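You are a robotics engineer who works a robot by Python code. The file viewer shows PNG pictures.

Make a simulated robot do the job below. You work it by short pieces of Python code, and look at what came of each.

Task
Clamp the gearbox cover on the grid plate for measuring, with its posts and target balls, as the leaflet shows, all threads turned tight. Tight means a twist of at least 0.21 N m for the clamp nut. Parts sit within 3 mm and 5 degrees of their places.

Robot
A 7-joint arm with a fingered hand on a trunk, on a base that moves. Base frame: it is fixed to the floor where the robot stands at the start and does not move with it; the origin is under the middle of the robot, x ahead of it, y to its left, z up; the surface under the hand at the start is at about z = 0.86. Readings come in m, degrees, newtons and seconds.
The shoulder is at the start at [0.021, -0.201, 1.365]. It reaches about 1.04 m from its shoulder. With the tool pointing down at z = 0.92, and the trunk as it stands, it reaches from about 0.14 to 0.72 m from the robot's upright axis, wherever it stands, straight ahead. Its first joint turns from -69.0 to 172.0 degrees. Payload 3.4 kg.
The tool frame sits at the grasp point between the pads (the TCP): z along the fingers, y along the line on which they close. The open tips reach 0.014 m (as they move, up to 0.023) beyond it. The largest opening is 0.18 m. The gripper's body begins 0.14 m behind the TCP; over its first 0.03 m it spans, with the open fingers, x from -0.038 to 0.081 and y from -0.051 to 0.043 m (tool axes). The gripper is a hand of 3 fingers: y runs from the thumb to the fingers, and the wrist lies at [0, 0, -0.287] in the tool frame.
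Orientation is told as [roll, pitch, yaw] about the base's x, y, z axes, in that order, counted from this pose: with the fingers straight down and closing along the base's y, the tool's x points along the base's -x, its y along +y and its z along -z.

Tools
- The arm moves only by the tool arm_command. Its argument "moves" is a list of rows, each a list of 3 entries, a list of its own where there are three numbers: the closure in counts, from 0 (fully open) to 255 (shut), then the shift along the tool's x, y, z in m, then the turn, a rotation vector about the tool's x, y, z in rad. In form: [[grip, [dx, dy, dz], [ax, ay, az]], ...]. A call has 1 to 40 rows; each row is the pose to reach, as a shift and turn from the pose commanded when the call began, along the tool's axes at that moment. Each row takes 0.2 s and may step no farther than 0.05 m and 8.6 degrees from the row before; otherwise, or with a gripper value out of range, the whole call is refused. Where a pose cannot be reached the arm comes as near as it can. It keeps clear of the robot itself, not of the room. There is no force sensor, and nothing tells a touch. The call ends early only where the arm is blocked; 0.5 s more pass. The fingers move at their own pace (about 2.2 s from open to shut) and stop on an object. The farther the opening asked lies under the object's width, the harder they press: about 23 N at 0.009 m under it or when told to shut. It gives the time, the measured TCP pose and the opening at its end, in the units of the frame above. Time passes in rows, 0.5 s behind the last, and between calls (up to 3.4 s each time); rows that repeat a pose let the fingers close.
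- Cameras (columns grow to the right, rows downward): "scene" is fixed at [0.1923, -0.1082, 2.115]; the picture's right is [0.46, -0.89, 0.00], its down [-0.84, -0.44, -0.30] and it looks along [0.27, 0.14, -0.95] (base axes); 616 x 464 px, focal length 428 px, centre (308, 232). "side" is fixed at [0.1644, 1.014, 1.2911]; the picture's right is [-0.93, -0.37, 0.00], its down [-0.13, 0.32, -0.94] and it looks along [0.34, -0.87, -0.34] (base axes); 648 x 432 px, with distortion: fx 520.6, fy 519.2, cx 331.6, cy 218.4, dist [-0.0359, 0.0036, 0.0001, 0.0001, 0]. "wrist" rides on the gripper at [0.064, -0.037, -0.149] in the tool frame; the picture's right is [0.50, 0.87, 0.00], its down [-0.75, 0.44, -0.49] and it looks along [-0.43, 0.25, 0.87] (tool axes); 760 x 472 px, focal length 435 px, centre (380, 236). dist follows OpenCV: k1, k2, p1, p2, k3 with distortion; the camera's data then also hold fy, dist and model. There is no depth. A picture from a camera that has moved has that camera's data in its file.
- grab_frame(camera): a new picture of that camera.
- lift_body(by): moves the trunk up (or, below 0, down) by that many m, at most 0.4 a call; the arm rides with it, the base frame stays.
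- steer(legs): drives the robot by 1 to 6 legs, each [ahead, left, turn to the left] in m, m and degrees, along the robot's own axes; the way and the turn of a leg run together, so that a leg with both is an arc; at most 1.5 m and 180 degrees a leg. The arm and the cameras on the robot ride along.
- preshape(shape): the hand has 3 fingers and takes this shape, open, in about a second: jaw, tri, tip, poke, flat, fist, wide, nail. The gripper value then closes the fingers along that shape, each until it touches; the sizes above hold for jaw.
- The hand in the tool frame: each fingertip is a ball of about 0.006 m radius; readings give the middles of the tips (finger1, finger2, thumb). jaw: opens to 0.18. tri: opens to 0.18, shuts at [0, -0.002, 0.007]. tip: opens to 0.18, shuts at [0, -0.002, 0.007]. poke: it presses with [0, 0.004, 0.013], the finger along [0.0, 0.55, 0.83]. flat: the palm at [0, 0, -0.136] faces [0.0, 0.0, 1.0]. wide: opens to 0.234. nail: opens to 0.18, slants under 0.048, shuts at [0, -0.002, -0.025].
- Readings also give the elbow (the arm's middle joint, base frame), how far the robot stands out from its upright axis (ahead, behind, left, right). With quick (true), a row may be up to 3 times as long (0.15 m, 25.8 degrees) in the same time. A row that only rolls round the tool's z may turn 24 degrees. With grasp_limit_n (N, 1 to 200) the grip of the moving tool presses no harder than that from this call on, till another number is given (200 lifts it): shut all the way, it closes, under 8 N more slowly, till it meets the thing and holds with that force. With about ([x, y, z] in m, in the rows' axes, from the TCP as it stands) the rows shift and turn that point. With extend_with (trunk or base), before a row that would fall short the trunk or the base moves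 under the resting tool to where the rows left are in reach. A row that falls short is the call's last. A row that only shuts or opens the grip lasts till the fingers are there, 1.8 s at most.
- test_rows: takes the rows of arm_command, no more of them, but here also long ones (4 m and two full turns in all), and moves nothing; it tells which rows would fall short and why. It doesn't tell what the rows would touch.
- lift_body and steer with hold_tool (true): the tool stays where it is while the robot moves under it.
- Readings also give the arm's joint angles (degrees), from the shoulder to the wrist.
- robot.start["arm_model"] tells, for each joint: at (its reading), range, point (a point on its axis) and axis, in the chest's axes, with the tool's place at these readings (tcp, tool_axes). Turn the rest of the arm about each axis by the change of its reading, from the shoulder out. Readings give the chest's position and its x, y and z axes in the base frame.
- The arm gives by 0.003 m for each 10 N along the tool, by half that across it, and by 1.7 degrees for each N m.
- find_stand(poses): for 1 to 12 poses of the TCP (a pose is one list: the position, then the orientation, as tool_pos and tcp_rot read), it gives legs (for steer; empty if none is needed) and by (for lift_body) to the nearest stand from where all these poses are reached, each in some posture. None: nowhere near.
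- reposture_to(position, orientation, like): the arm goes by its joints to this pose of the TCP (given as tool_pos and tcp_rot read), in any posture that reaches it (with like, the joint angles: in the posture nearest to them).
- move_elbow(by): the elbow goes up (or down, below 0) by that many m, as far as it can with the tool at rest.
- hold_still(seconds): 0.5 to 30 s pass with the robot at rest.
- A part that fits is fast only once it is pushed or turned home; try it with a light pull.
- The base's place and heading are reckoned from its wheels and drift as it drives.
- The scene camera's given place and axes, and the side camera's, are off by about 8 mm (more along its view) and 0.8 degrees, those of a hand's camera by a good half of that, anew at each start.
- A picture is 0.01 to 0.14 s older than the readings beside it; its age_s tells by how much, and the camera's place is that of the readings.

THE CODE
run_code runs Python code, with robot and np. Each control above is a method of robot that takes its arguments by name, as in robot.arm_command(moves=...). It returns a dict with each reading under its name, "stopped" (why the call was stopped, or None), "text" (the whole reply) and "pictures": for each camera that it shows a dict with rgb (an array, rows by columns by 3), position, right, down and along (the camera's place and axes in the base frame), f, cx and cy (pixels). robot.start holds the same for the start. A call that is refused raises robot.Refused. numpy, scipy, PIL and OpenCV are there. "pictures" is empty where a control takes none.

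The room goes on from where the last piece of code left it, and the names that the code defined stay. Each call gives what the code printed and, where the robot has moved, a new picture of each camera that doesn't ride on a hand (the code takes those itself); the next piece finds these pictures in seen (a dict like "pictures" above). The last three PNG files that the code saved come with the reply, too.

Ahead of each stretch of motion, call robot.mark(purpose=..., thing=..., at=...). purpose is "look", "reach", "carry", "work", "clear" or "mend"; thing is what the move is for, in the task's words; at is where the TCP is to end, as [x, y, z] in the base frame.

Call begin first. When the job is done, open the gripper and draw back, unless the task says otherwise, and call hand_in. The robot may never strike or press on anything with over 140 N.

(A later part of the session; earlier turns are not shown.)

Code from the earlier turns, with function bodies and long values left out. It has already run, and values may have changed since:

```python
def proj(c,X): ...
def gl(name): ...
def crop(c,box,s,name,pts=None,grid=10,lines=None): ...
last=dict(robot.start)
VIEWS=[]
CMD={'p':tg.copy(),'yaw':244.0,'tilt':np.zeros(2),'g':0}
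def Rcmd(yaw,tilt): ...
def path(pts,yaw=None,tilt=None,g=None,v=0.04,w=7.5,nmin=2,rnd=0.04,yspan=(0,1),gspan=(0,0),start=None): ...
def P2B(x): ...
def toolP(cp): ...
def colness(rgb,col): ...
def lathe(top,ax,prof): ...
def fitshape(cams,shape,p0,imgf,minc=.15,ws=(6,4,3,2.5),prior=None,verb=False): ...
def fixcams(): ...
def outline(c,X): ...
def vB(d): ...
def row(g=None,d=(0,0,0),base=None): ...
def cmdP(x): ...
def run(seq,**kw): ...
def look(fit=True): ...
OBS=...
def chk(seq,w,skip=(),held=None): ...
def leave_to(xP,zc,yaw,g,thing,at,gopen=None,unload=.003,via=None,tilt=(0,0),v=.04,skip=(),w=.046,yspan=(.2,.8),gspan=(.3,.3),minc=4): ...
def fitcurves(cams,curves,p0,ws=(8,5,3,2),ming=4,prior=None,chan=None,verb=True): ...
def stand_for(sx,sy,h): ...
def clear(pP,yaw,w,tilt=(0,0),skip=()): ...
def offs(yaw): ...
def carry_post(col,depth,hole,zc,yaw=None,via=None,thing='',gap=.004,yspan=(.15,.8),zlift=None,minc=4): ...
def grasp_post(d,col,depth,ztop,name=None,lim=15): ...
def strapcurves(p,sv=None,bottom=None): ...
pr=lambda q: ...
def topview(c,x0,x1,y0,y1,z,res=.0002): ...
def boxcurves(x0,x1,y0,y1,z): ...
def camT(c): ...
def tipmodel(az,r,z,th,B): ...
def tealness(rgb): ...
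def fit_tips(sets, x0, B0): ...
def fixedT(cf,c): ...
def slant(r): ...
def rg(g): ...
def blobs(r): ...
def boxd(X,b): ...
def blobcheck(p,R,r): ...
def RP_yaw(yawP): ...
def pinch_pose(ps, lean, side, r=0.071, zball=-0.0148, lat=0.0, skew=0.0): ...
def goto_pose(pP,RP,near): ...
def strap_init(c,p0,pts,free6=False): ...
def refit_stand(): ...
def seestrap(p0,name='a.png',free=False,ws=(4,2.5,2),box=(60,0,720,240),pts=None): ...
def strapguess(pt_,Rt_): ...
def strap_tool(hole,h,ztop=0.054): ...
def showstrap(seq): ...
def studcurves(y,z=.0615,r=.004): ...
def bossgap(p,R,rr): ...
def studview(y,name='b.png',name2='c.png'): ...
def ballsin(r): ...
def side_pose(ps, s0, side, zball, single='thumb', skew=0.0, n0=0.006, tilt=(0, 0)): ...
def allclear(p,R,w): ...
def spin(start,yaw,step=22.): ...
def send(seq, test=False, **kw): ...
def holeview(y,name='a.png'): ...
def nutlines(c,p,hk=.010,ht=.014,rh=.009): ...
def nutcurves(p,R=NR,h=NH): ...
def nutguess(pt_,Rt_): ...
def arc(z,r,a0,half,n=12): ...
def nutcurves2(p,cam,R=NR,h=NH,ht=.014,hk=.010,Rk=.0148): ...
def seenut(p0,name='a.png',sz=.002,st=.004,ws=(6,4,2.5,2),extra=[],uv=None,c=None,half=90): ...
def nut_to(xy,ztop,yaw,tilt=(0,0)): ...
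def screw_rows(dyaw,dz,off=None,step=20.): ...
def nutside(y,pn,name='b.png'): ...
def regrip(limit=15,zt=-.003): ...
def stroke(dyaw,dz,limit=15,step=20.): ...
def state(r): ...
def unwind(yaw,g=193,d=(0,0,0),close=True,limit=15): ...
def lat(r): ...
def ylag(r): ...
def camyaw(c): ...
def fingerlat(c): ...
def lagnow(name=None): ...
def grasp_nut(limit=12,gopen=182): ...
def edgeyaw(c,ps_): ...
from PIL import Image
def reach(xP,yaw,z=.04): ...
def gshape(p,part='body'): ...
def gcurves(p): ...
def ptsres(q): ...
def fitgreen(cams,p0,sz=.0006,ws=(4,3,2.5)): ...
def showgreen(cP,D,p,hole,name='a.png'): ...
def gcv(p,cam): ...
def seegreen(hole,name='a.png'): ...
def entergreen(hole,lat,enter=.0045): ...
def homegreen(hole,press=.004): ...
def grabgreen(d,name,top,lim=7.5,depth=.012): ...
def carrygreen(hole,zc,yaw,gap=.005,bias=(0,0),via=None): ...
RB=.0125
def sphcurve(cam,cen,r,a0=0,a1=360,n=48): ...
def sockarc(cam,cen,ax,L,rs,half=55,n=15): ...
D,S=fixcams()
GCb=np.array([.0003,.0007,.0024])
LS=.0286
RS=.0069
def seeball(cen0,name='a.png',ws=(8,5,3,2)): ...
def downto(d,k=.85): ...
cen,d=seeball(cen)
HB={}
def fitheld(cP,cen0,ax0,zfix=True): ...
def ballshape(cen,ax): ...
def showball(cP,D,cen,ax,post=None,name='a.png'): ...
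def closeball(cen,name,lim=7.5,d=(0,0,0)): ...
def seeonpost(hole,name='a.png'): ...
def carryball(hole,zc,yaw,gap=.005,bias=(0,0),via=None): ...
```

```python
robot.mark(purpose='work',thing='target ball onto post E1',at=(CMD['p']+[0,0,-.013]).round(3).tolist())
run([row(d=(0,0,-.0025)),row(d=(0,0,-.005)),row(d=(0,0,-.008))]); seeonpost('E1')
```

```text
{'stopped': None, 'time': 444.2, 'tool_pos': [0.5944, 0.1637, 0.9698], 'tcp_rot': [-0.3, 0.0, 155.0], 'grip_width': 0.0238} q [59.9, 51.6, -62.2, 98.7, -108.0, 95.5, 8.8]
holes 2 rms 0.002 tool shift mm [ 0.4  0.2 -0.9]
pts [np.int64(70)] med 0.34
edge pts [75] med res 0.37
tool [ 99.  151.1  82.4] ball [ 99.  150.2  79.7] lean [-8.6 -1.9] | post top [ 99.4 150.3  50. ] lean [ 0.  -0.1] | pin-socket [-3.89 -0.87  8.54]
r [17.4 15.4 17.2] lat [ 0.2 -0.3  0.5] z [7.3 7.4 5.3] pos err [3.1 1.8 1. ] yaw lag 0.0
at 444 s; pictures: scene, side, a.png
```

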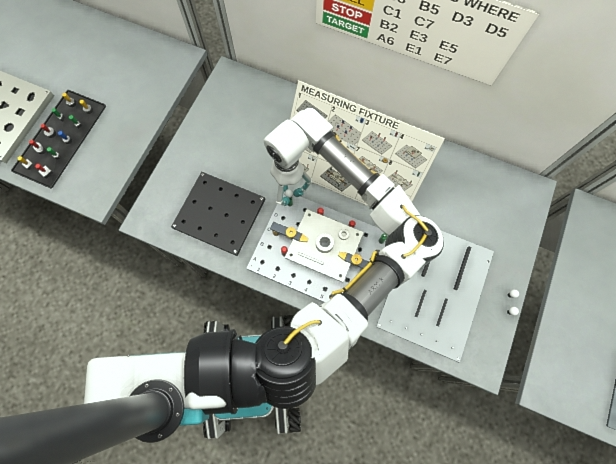

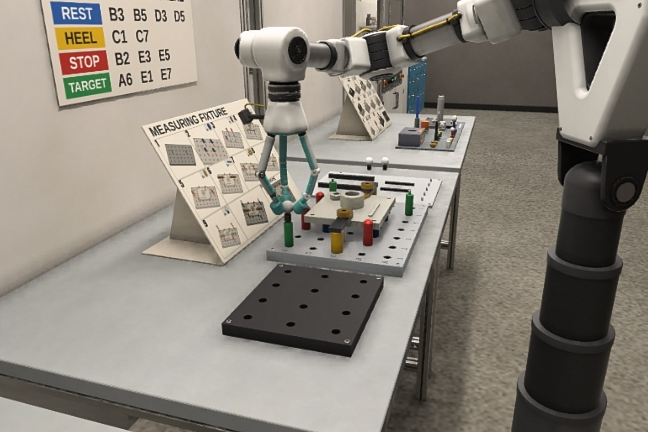

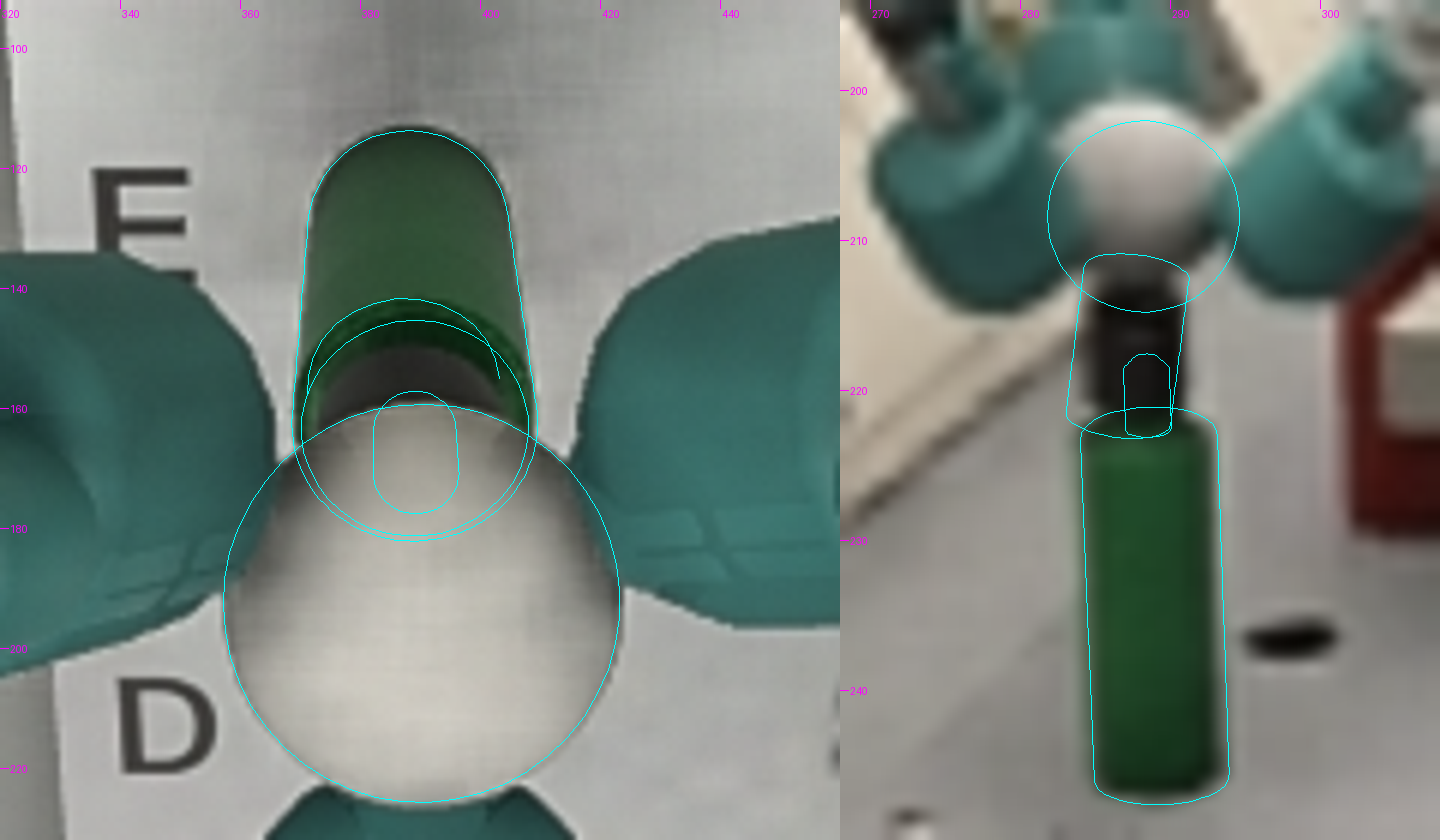

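```python
HB['ain']=np.array([0,0,-1.])
r=run([row(d=(0.0003,0,-.003)),row(d=(0.0005,0,-.006)),row(d=(0.0005,0,-.0095))],grasp_limit_n=13); state(r)
def seeseated(hole,name='a.png'):
    h=gl(hole); c=look(); cP=c['P']; pt_,Rt_=toolP(cP); D,S=fixcams(); cen=h+[0,0,.05+LS]
    showball(cP,D,cen,np.array([0,0,1.]),np.r_[h+[0,0,.05],0,0],name); print('tool',(pt_*1e3).round(1),'ball by grip',((pt_+Rt_@HB['cin'])*1e3).round(1))
seeseated('E1')
```

```text
{'stopped': None, 'time': 445.1, 'tool_pos': [0.5931, 0.163, 0.966], 'tcp_rot': [-0.4, 0.0, 155.0], 'grip_width': 0.024} q [59.5, 51.5, -62.3, 98.4, -108.4, 94.9, 8.6]
r [17.2 15.5 16.2] lat [-0.2  0.   0.3] z [5.7 5.8 6. ] pos err [1.3 1.1 6.7] yaw lag 0.0
holes 2 rms 0.0 tool shift mm [ 0.3  0.5 -0.3]
tool [ 99.  151.3  77.7] ball by grip [ 99.  150.4  75. ]
at 445 s; pictures: scene, side, a.png
```

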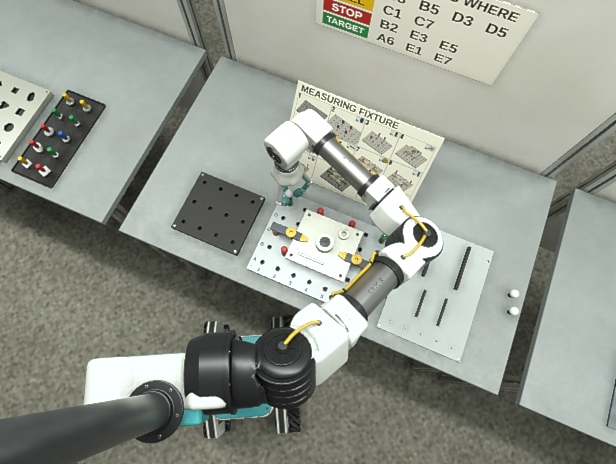

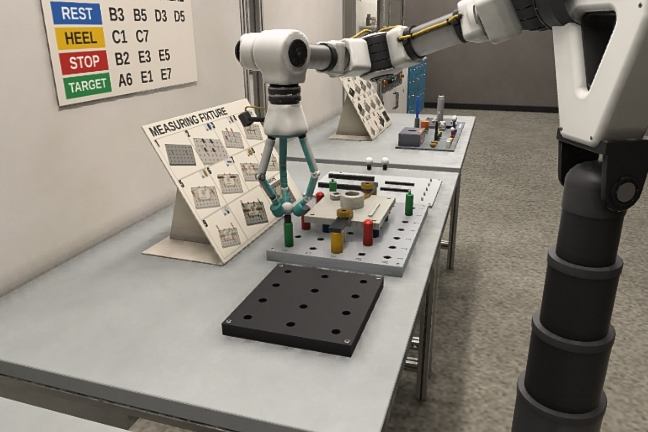

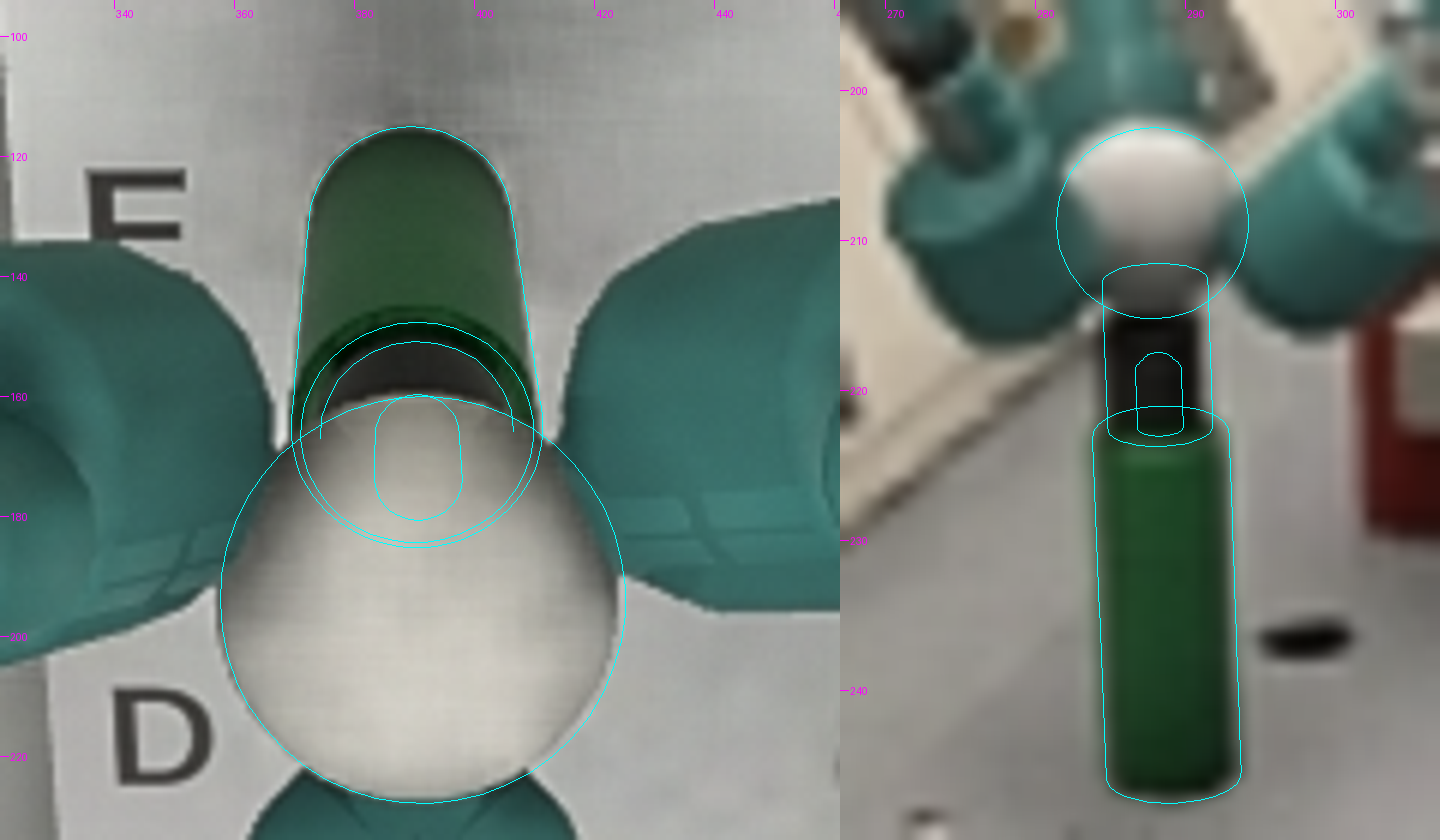

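```python
D0,_=fixcams()
robot.mark(purpose='work',thing='target ball on post E1, light pull',at=(CMD['p']+[0,0,.008]).round(3).tolist())
r=run([row(d=(0,0,.005)),row(d=(0,0,.009))]); state(r); seeseated('E1')
D1,_=fixcams()
ims=[crop(x,(275,195,303,252),14,None) for x in (D0,D1)]
im=Image.new('RGB',(ims[0].width*2,ims[0].height)); im.paste(ims[0],(0,0)); im.paste(ims[1],(ims[0].width,0)); im.save('b.png')
for x in (D0,D1): print(np.asarray(x['rgb'])[199:226,287:289].mean((1,2)).round(0))
```

```text
{'stopped': None, 'time': 446.0, 'tool_pos': [0.5927, 0.1635, 0.9702], 'tcp_rot': [-0.3, -0.1, 155.0], 'grip_width': 0.0236} q [59.8, 51.6, -62.2, 98.8, -108.1, 95.4, 8.9]
r [17.2 15.5 17.2] lat [-1.   0.  -0.3] z [7.4 5.8 6.1] pos err [0.9 1.6 1.9] yaw lag 0.0
holes 1 rms 0.002 tool shift mm [ 0.2  1.6 -0.4]
tool [ 98.2 150.7  81.4] ball by grip [ 98.2 149.8  78.7]
[ 92.  88.  97. 175. 222. 205. 189. 173. 160. 145. 127. 102.  88.  76.
  65.  53.  10.  22.  20.  26.  22.  24.  21.  20.  52.  67.  46.]
[ 92. 103. 176. 216. 203. 190. 175. 158. 149. 134. 110.  90.  78.  64.
  48.  17.  32.  19.  21.  21.  22.  20.  20.  35.  56.  46.  46.]
at 446 s; pictures: scene, side, a.png, b.png
```

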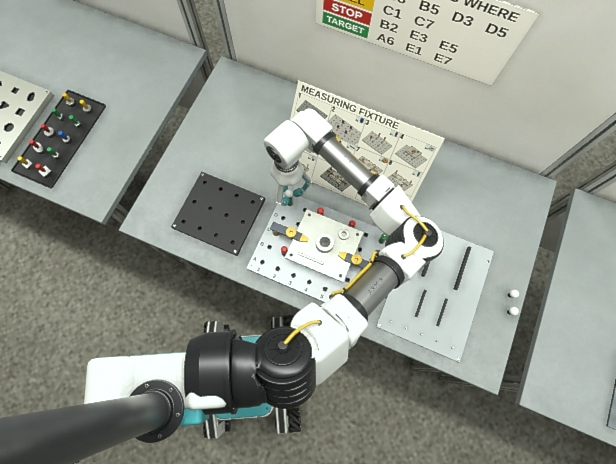

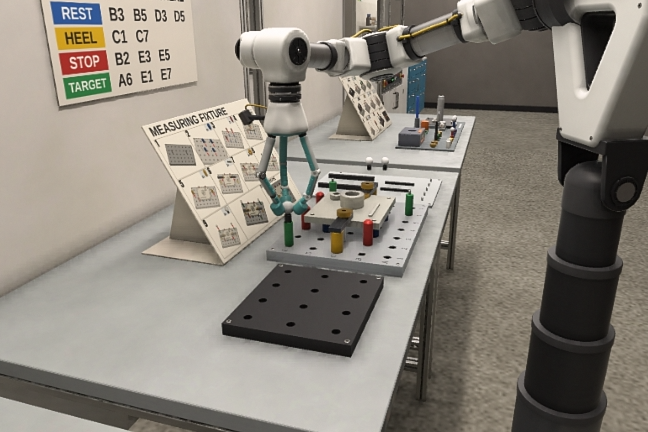

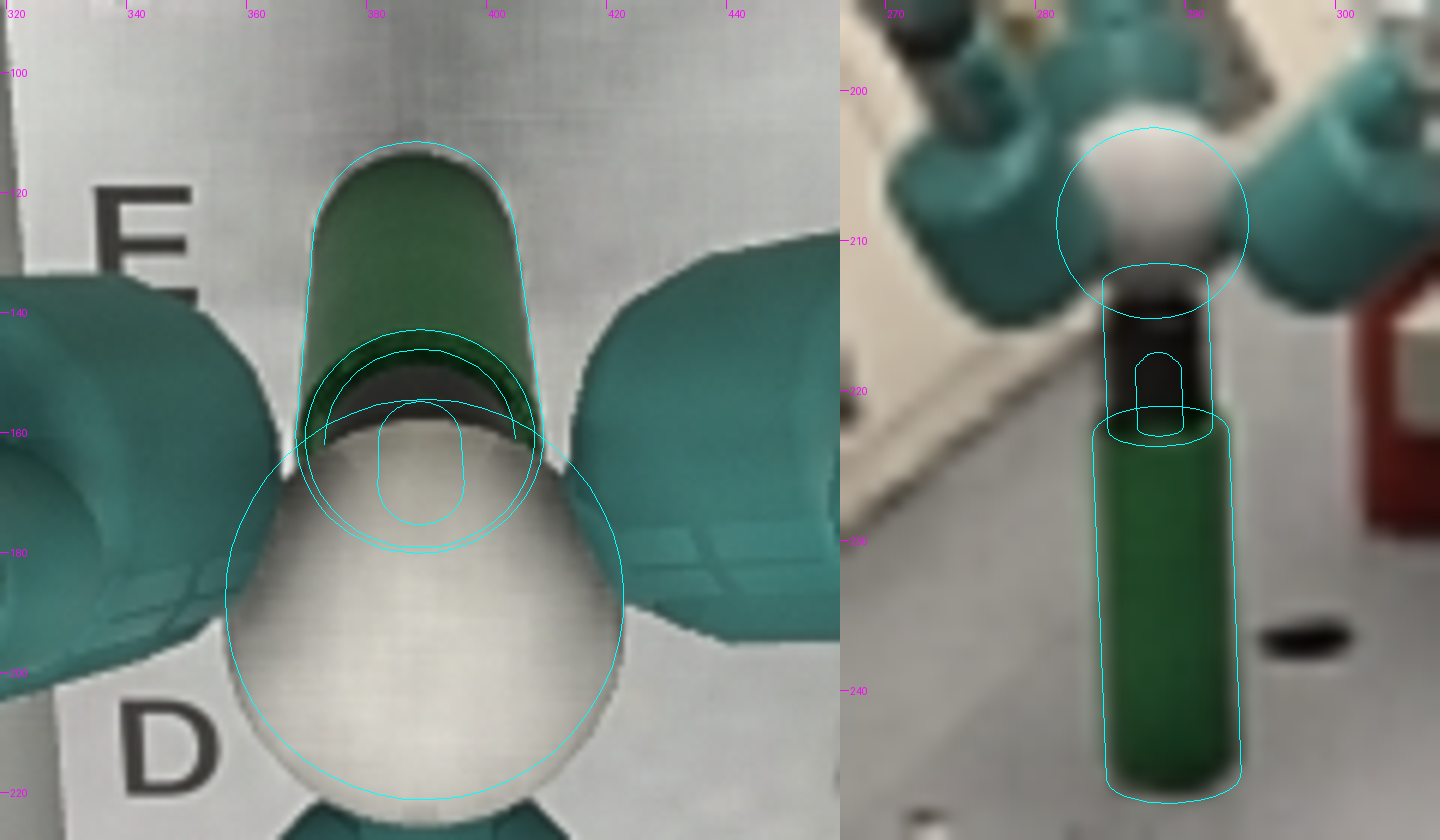

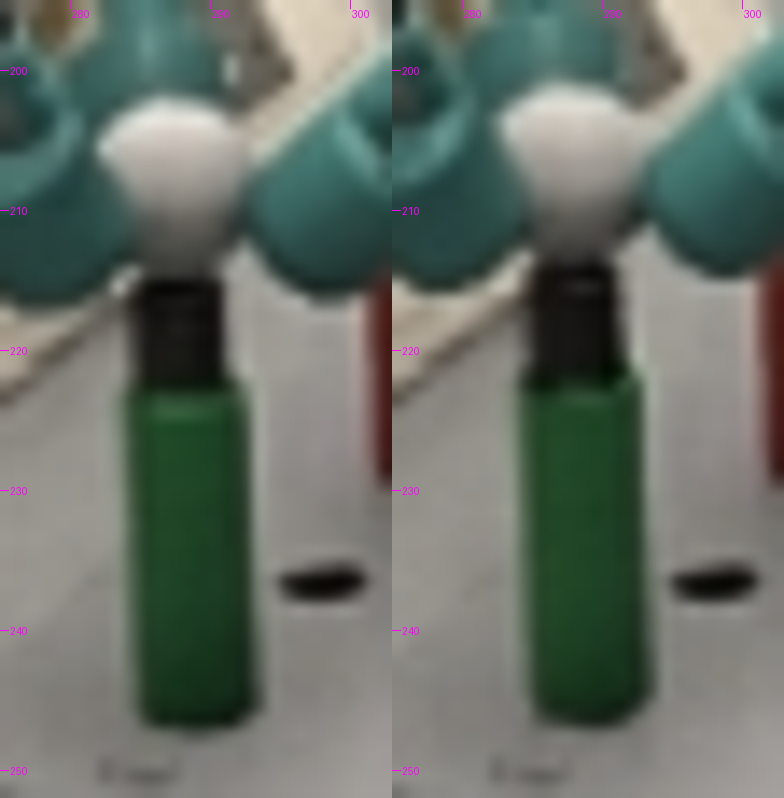

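```python
def prof(x,u0,u1,v0,v1):
    a=np.asarray(x['rgb']).astype(float); return a[v0:v1,u0:u1].mean(1)
for nm,x in (('free',D),('pressed',D0),('pulled',D1)):
    print(nm,'bottom',prof(x,287,291,243,251).mean(1).round(0),' top-left G',(prof(x,284,286,219,227)[:,1]-prof(x,284,286,219,227)[:,0]).round(0),' top-right G',(prof(x,291,293,219,227)[:,1]-prof(x,291,293,219,227)[:,0]).round(0))
ims=[crop(x,(275,195,303,252),14,None) for x in (D,D0,D1)]
im=Image.new('RGB',(ims[0].width*3,ims[0].height))
for i,k in enumerate(ims): im.paste(k,(i*k.width,0))
im.save('b.png')
ims=[crop(v['P'],(340,95,440,195),5,None) for v in VIEWS[-3:]]
im=Image.new('RGB',(ims[0].width*3,ims[0].height))
for i,k in enumerate(ims): im.paste(k,(i*k.width,0))
im.save('a.png')
_,S=fixcams(); crop(S,(275,75,450,225),7,'c.png')
```

```text
free bottom [ 38.  37.  34.  33. 111. 155. 159. 159.]  top-left G [-0.  4. 20. 40. 50. 46. 40. 34.]  top-right G [-1.  5. 18. 33. 39. 34. 29. 26.]
pressed bottom [ 32.  31.  27.  26.  87. 120. 124. 124.]  top-left G [-2. -1.  1. 10. 22. 29. 30. 28.]  top-right G [-2.  0.  4. 10. 18. 24. 22. 23.]
pulled bottom [ 34.  32.  28.  39. 110. 123. 127. 127.]  top-left G [-2. -1.  4. 12. 22. 26. 28. 28.]  top-right G [ 2.  7. 15. 22. 24. 24. 24. 25.]
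at 446 s; pictures: b.png, a.png, c.png
```

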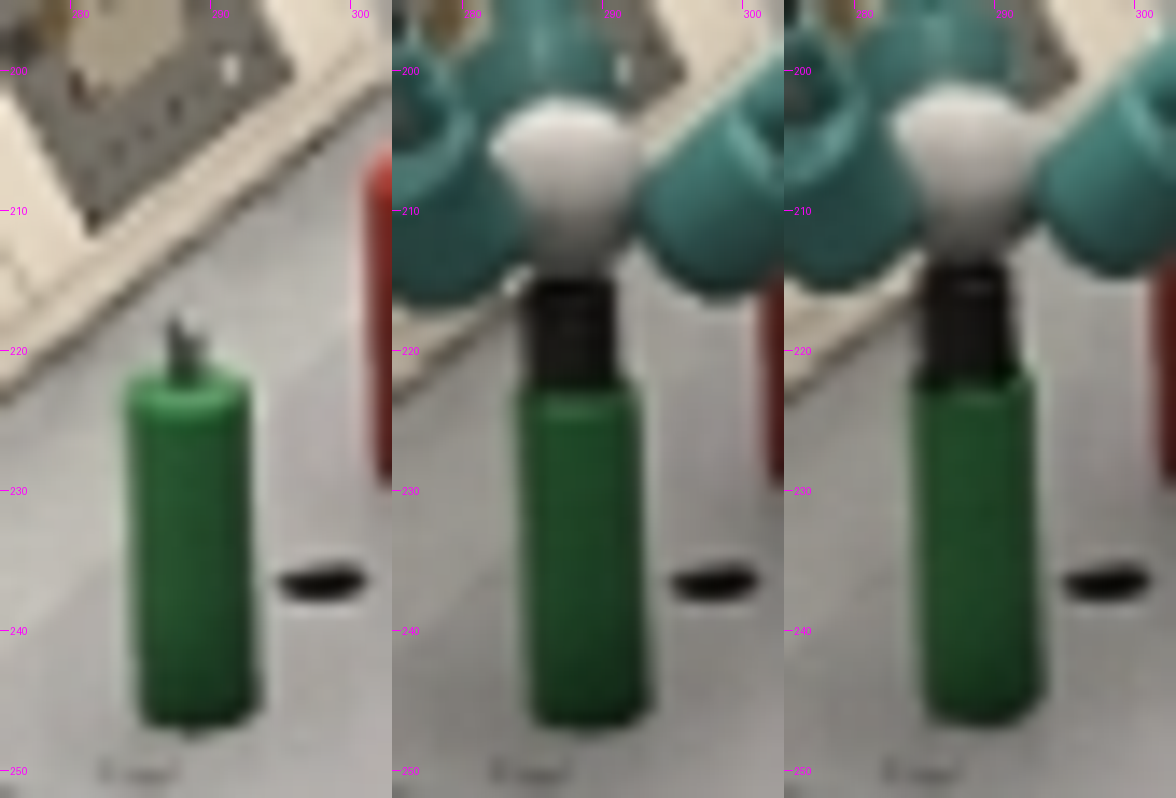

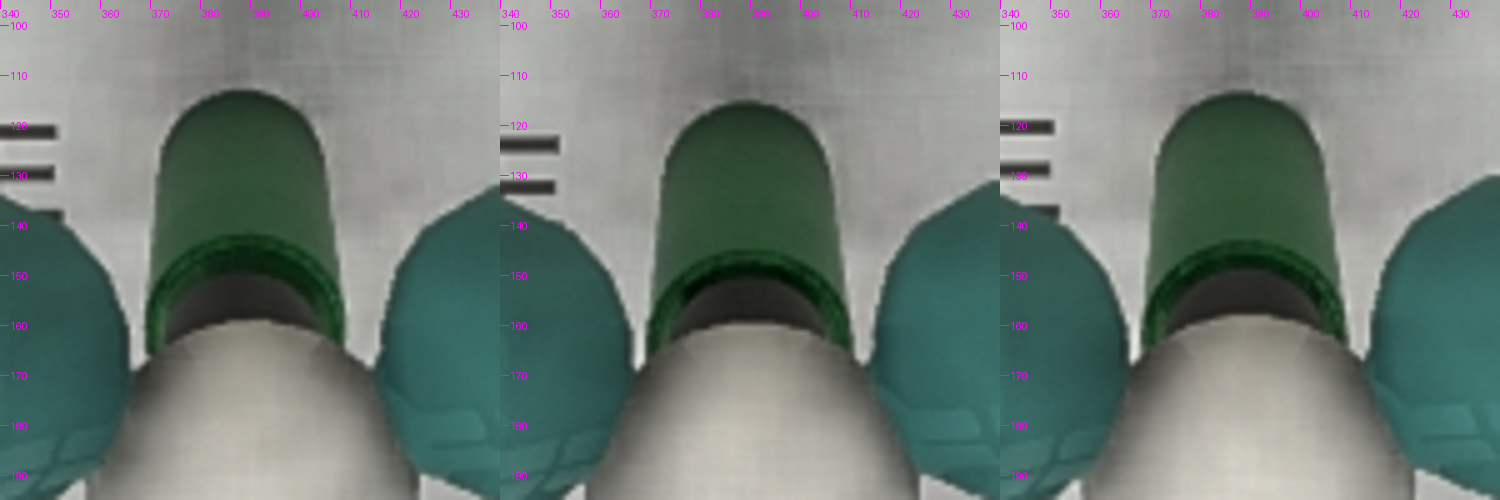

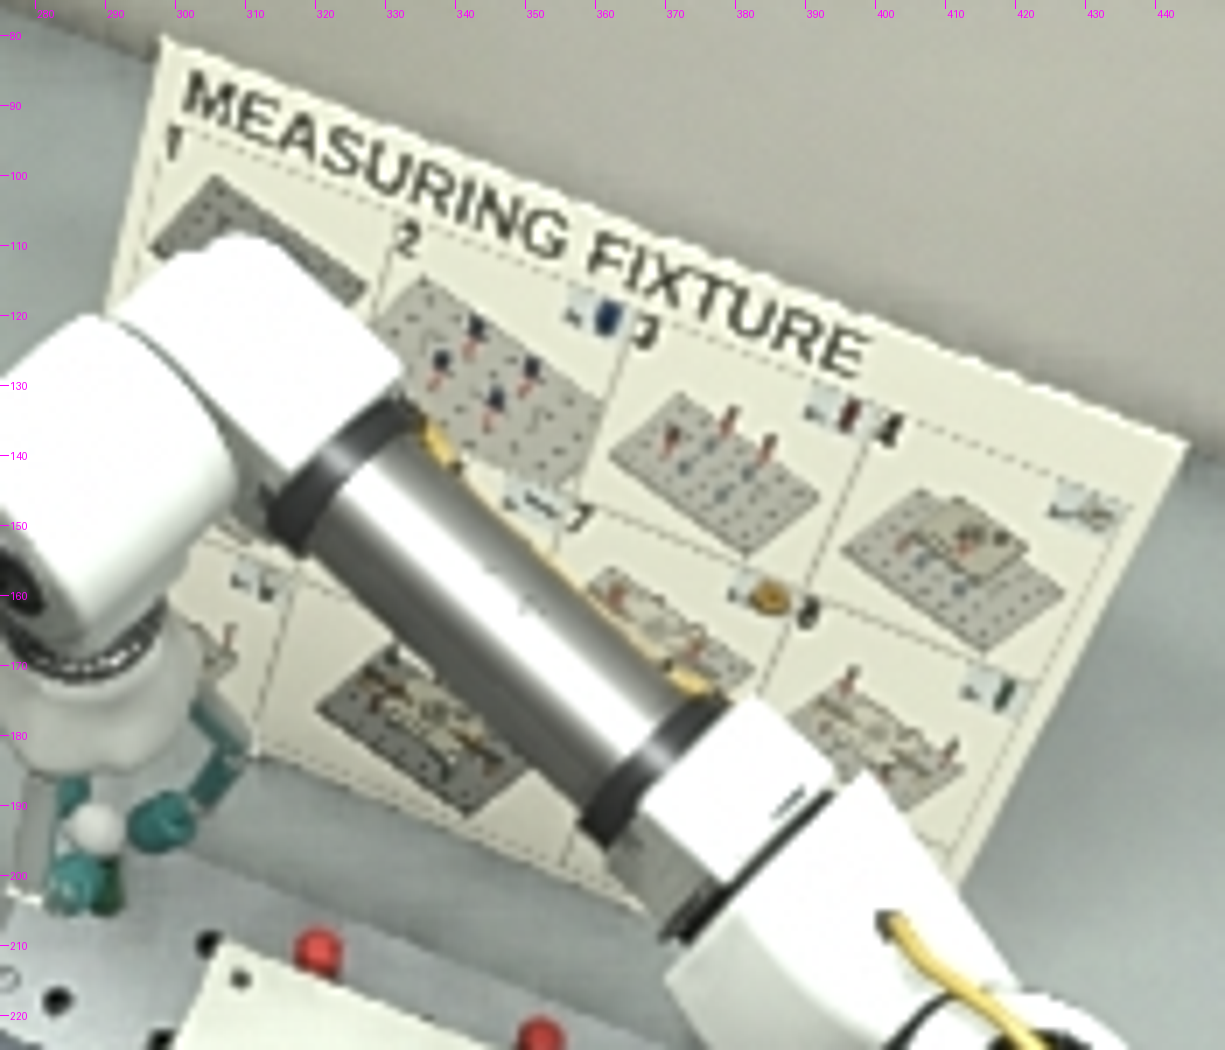

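```python
r=run([row(d=(0,0,.0035))]); state(r); seeseated('E1')
D2,_=fixcams()
for nm,x in (('pressed',D0),('pulled',D1),('more',D2)):
    print(nm,'bottom',prof(x,287,291,241,251).mean(1).round(0),'ball',prof(x,287,289,197,205).mean(1).round(0))
ims=[crop(x,(275,195,303,252),14,None) for x in (D0,D1,D2)]
im=Image.new('RGB',(ims[0].width*3,ims[0].height))
for i,k in enumerate(ims): im.paste(k,(i*k.width,0))
im.save('b.png')
```

```text
{'stopped': None, 'time': 446.7, 'tool_pos': [0.5939, 0.1631, 0.9724], 'tcp_rot': [-0.3, -0.1, 155.0], 'grip_width': 0.0236} q [60.1, 51.5, -62.1, 98.9, -107.9, 95.9, 9.1]
r [17.5 15.5 17.2] lat [-0.5  0.  -0.3] z [6.2 5.8 6.1] pos err [2.1 1.2 0.6] yaw lag 0.0
holes 2 rms 0.004 tool shift mm [-0.4  0.6  1.8]
tool [ 98.2 151.9  85.2] ball by grip [ 98.2 151.   82.5]
pressed bottom [ 36.  34.  32.  31.  27.  26.  87. 120. 124. 124.] ball [105.  96.  92.  88.  97. 175. 222. 205.]
pulled bottom [ 39.  36.  34.  32.  28.  39. 110. 123. 127. 127.] ball [ 98.  97.  92. 103. 176. 216. 203. 190.]
more bottom [ 38.  35.  33.  39.  48.  48. 118. 129. 126. 127.] ball [ 92.  98. 193. 212. 198. 188. 175. 161.]
at 447 s; pictures: scene, side, a.png, b.png
```

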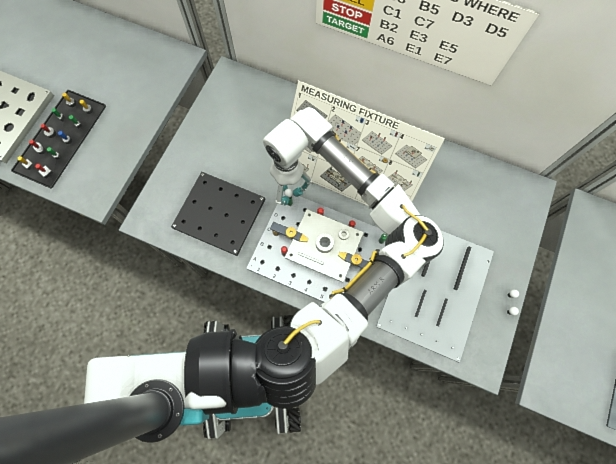

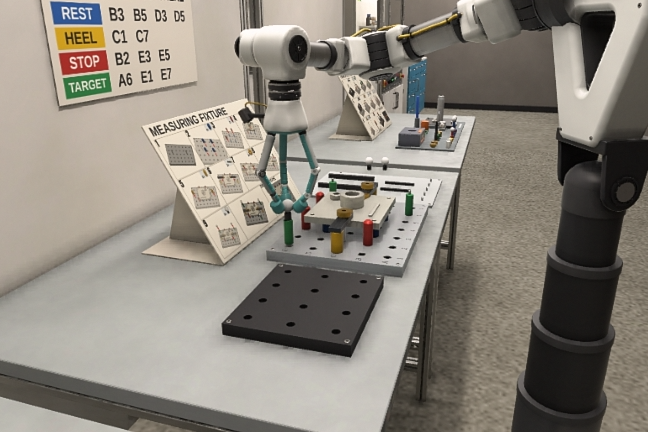

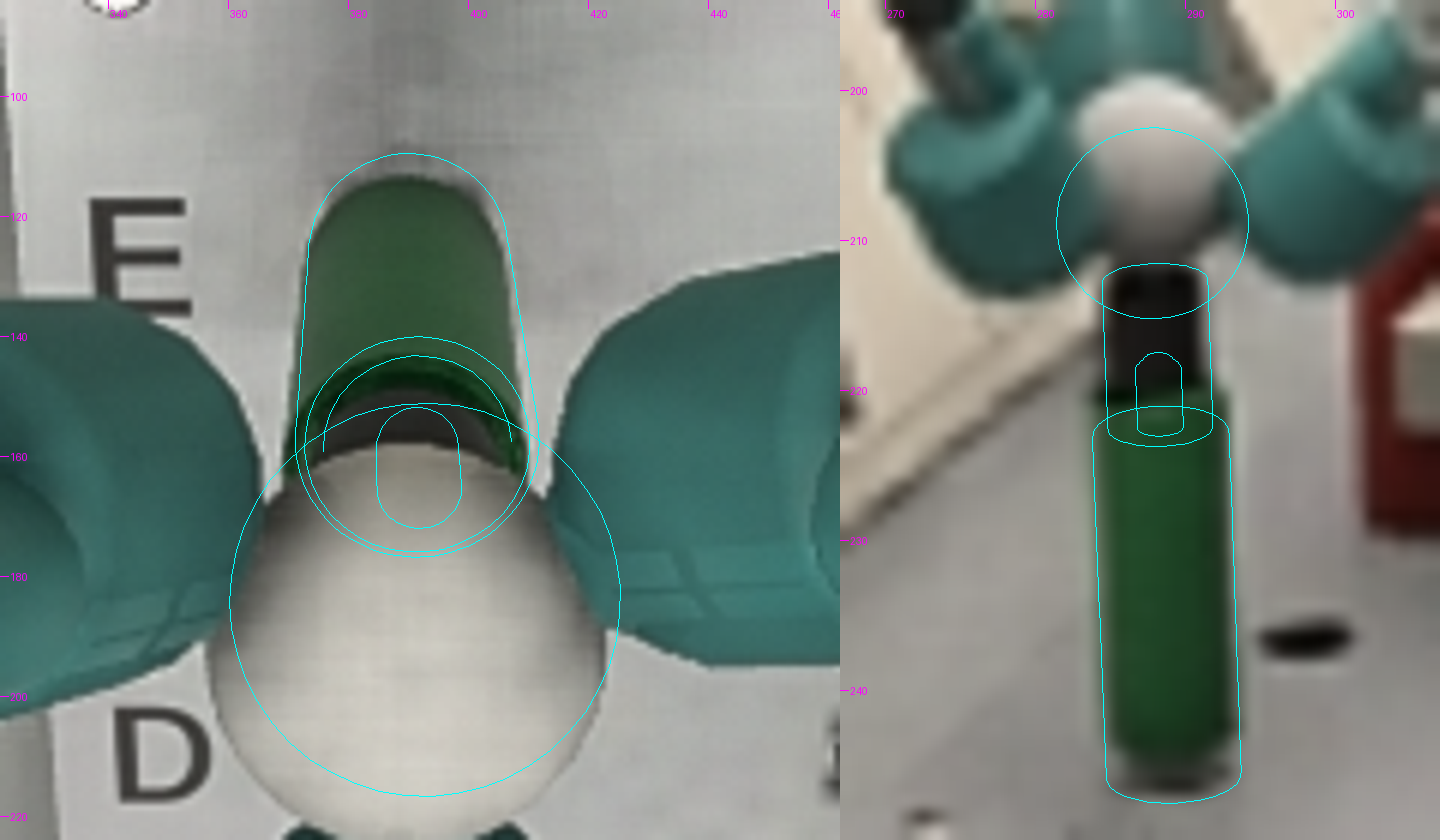

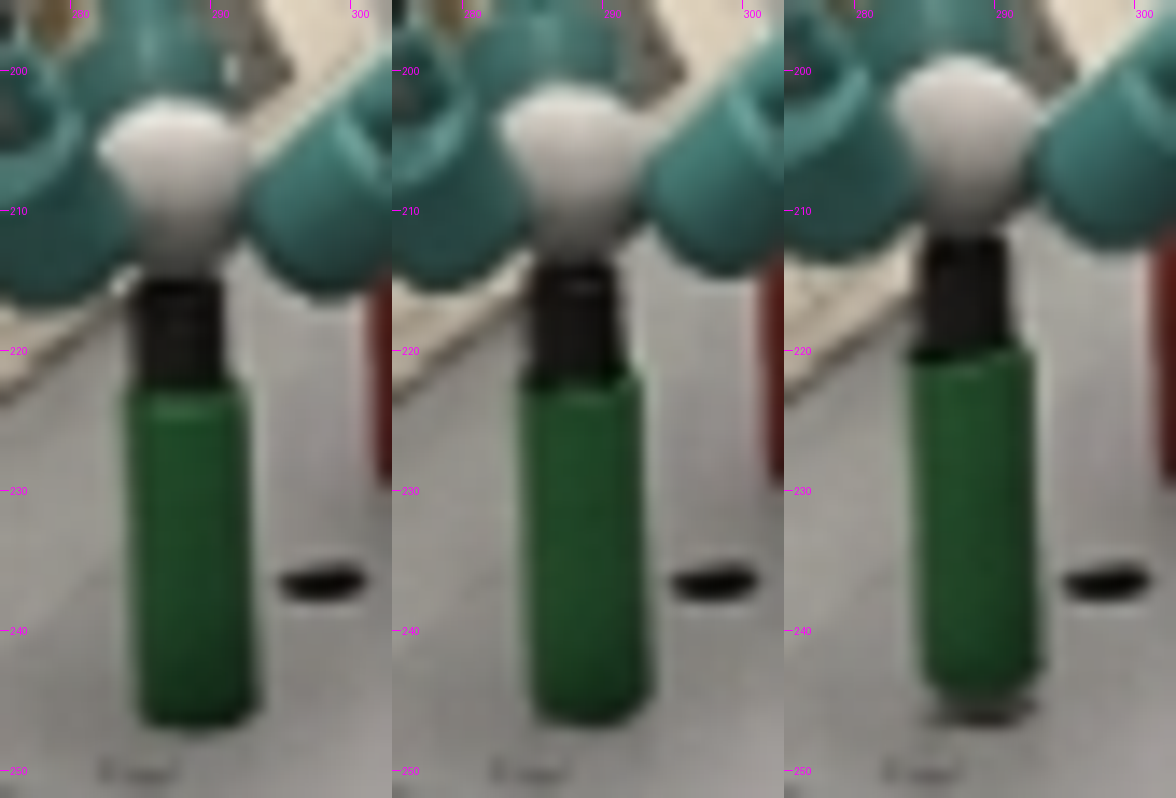

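```python
robot.mark(purpose='work',thing='target ball and post E1, press home',at=(CMD['p']+[0,0,-.007]).round(3).tolist())
r=run([row(d=(.0004,-.0004,-.004)),row(d=(.0007,-.0007,-.009)),row(d=(.0007,-.0007,-.0135))]); state(r); seeseated('E1')
D3,_=fixcams()
for nm,x in (('pressed',D0),('now',D3)):
    print(nm,'bottom',prof(x,287,291,241,251).mean(1).round(0),'ball',prof(x,287,289,197,205).mean(1).round(0))
```

```text
{'stopped': None, 'time': 447.6, 'tool_pos': [0.595, 0.1622, 0.9654], 'tcp_rot': [-0.5, -0.1, 155.0], 'grip_width': 0.0232} q [59.4, 51.7, -62.2, 98.5, -108.3, 94.8, 8.4]
r [17.2 15.5 16.2] lat [-0.1  0.   0.4] z [5.9 5.8 6.5] pos err [2.4 0.9 7.1] yaw lag 0.0
holes 2 rms 0.01 tool shift mm [-0.1  0.1 -0.3]
tool [ 99.2 150.1  77.8] ball by grip [ 99.3 149.2  75.1]
pressed bottom [ 36.  34.  32.  31.  27.  26.  87. 120. 124. 124.] ball [105.  96.  92.  88.  97. 175. 222. 205.]
now bottom [ 40.  37.  36.  34.  31.  31. 102. 125. 126. 126.] ball [106.  97.  92.  88. 111. 187. 207. 194.]
at 448 s; pictures: scene, side, a.png
```

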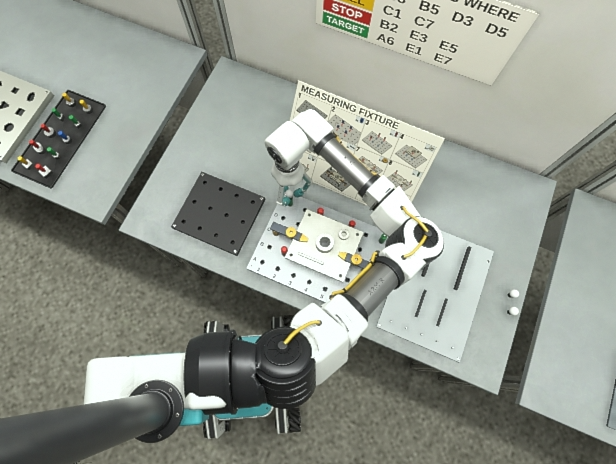

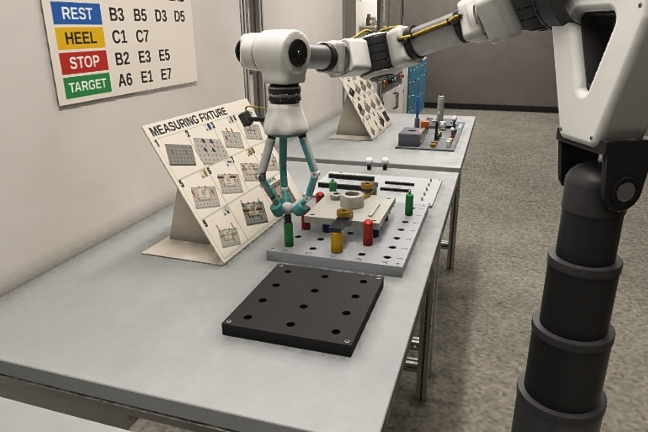

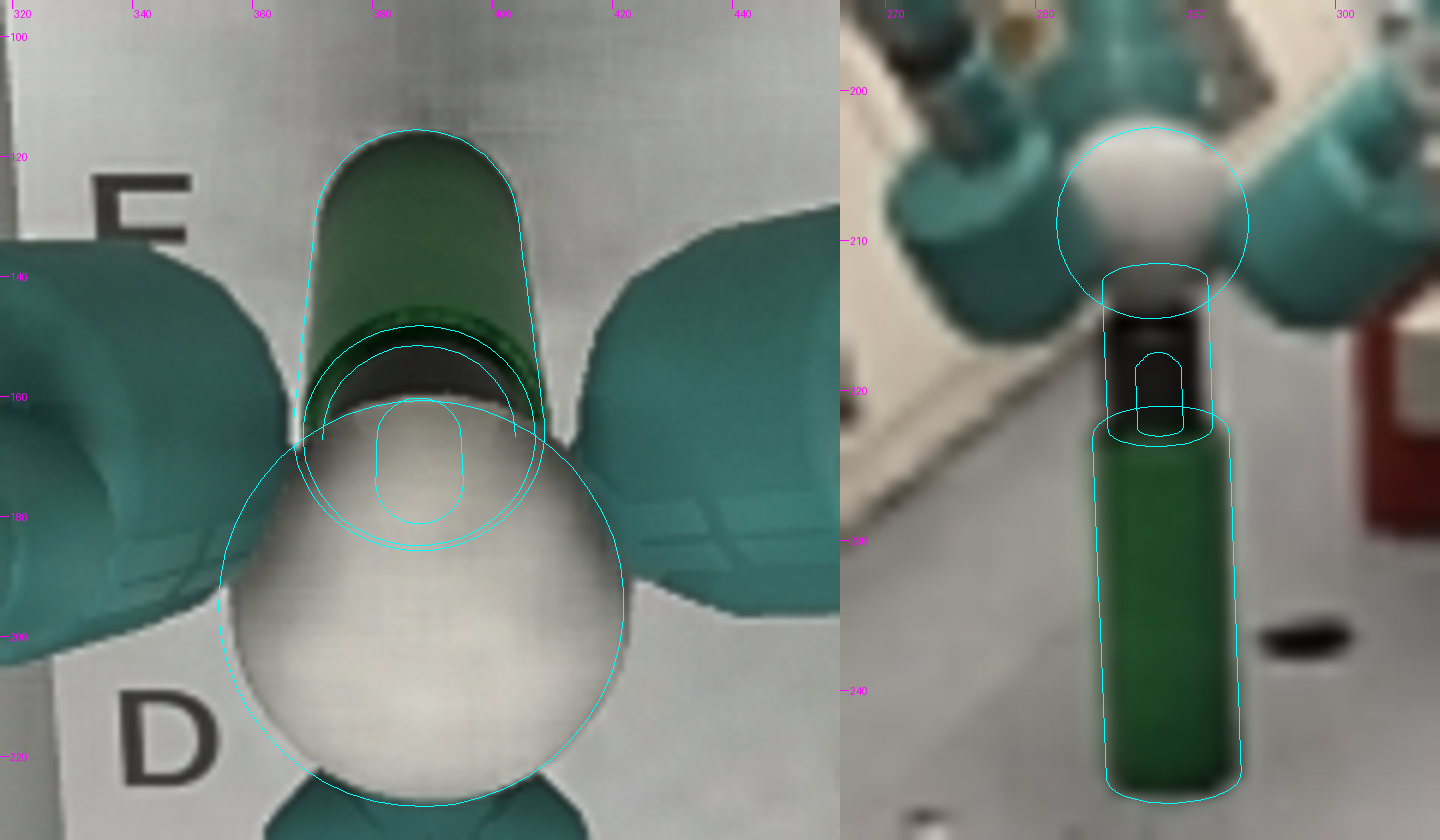

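```python
OBS['E1']=(.1,.15,.0125,.0915)
b=np.array([.0525,-.568,.0066]); yaw=168
r=leave_to(np.r_[b[:2]+[-.002,-.001],.037]+offs(yaw),.122,yaw,190,('target ball on post E1','target ball'),b,unload=.0045,skip=('E1','ball3'),v=.045)
cen,d=seeball(b,ws=(12,8,5,3,2))
D,S=fixcams(); showball(VIEWS[-1]['P'],D,gl('E1')+[0,0,.05+LS],np.array([0,0,1.]),np.r_[gl('E1')+[0,0,.05],0,0],None) if False else None
cE=gl('E1')+[0,0,.05+LS]; crop(D,(270,195,308,252),14,'b.png',lines=[proj(D,sphcurve(D,cE,RB)),outline(D,gshape(np.r_[gl('E1')+[0,0,.05],0,0]))])
```

```text
clearance ('ball2', 25.3, 24) 25
{'stopped': None, 'time': 448.9, 'tool_pos': [0.5954, 0.1608, 0.9635], 'tcp_rot': [-0.4, 0.1, 154.9], 'grip_width': 0.0469} q [59.2, 51.9, -62.3, 98.6, -108.4, 94.7, 8.5]
{'stopped': None, 'time': 455.0, 'tool_pos': [0.6121, -0.5546, 0.9271], 'tcp_rot': [0.0, 0.3, 168.2], 'grip_width': 0.0474} q [59.8, 106.9, -106.4, 57.3, -53.9, 58.3, -107.4]
no holes
pts [np.int64(48)] med 0.15
tool [  52.4 -565.9   38.5] ball [  52.4 -568.3    6.6] r 12.36 ball - grasp centre [ -0.08  -1.6  -29.51]
at 455 s; pictures: scene, side, a.png, b.png
```

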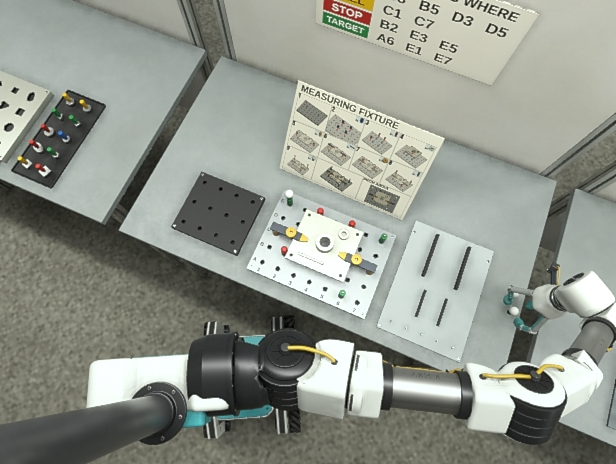

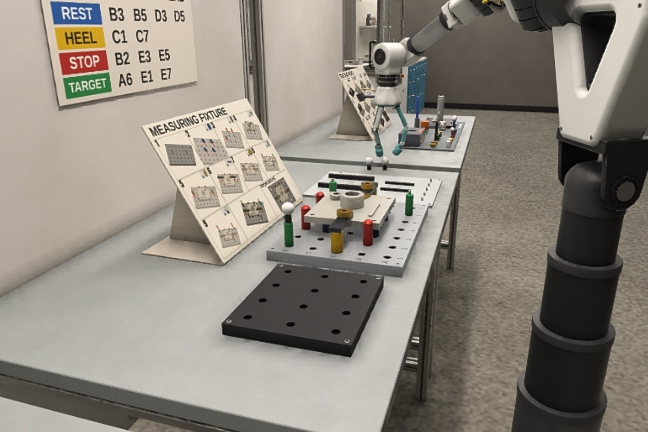

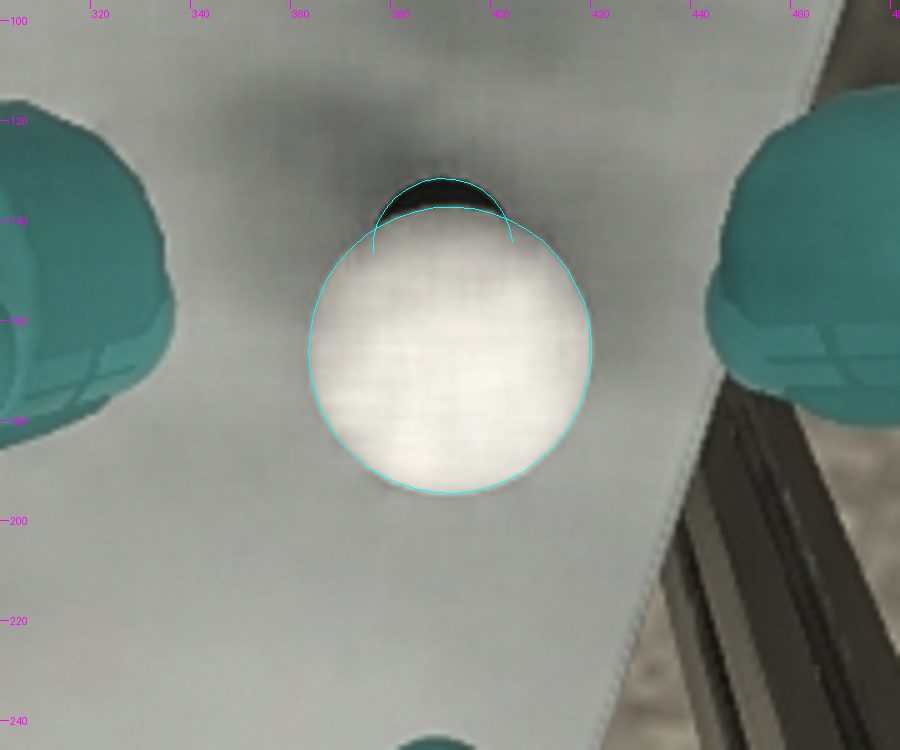

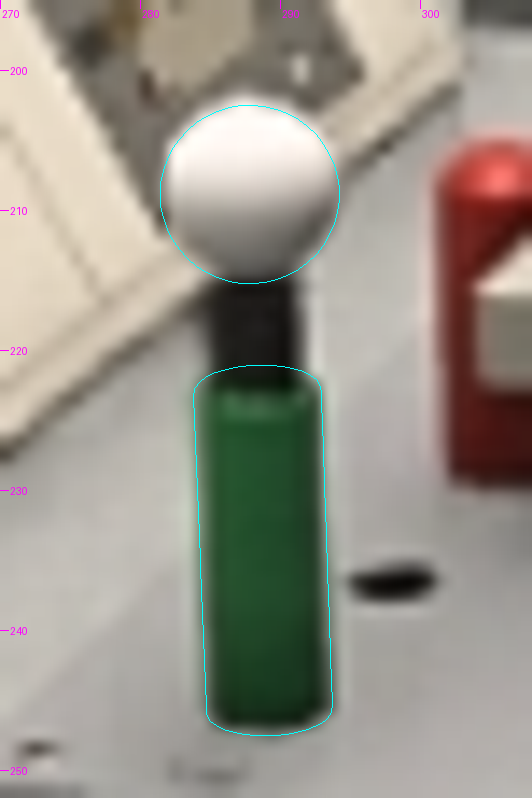

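```python
print('bottom',prof(D,287,291,241,251).mean(1).round(0),'ball',prof(D,287,289,197,205).mean(1).round(0))
downto(d); cen,d=seeball(cen,'b.png')
if np.hypot(d[0],d[1])<.0013 and abs(d[2])<.0025: closeball(cen,'ball3')
```

```text
bottom [ 43.  40.  39.  36.  32.  34. 118. 151. 153. 153.] ball [134. 123. 110. 106. 137. 228. 250. 250.]
{'stopped': None, 'time': 455.9, 'tool_pos': [0.6123, -0.5557, 0.8963], 'tcp_rot': [0.0, 0.2, 168.1], 'grip_width': 0.0474} q [60.7, 104.1, -112.4, 55.1, -49.2, 55.0, -109.6]
no holes
pts [np.int64(48)] med 0.12
tool [  53.  -567.1    9.3] ball [  52.3 -568.7    6.6] r 12.4 ball - grasp centre [-0.77 -0.82 -0.27]
{'stopped': None, 'time': 457.7, 'tool_pos': [0.6123, -0.5556, 0.8962], 'tcp_rot': [0.0, 0.3, 168.2], 'grip_width': 0.021} q [60.7, 104.1, -112.4, 55.2, -49.2, 54.9, -109.6]
r [16.8 17.2 16.7] lat [0.8 1.2 1. ] z [7.9 7.1 6.3] pos err [5.7 0.9 0.7] yaw lag 0.2
no holes
centre [-0.2  0.2] radius 17.0
pts [np.int64(72)] med 0.08
ball in tool [-0.3  1.   2.5] lean [0.8 0.3] socket in tool [-0.8  1.3 31.1]
at 458 s; pictures: scene, side, b.png, a.png
```

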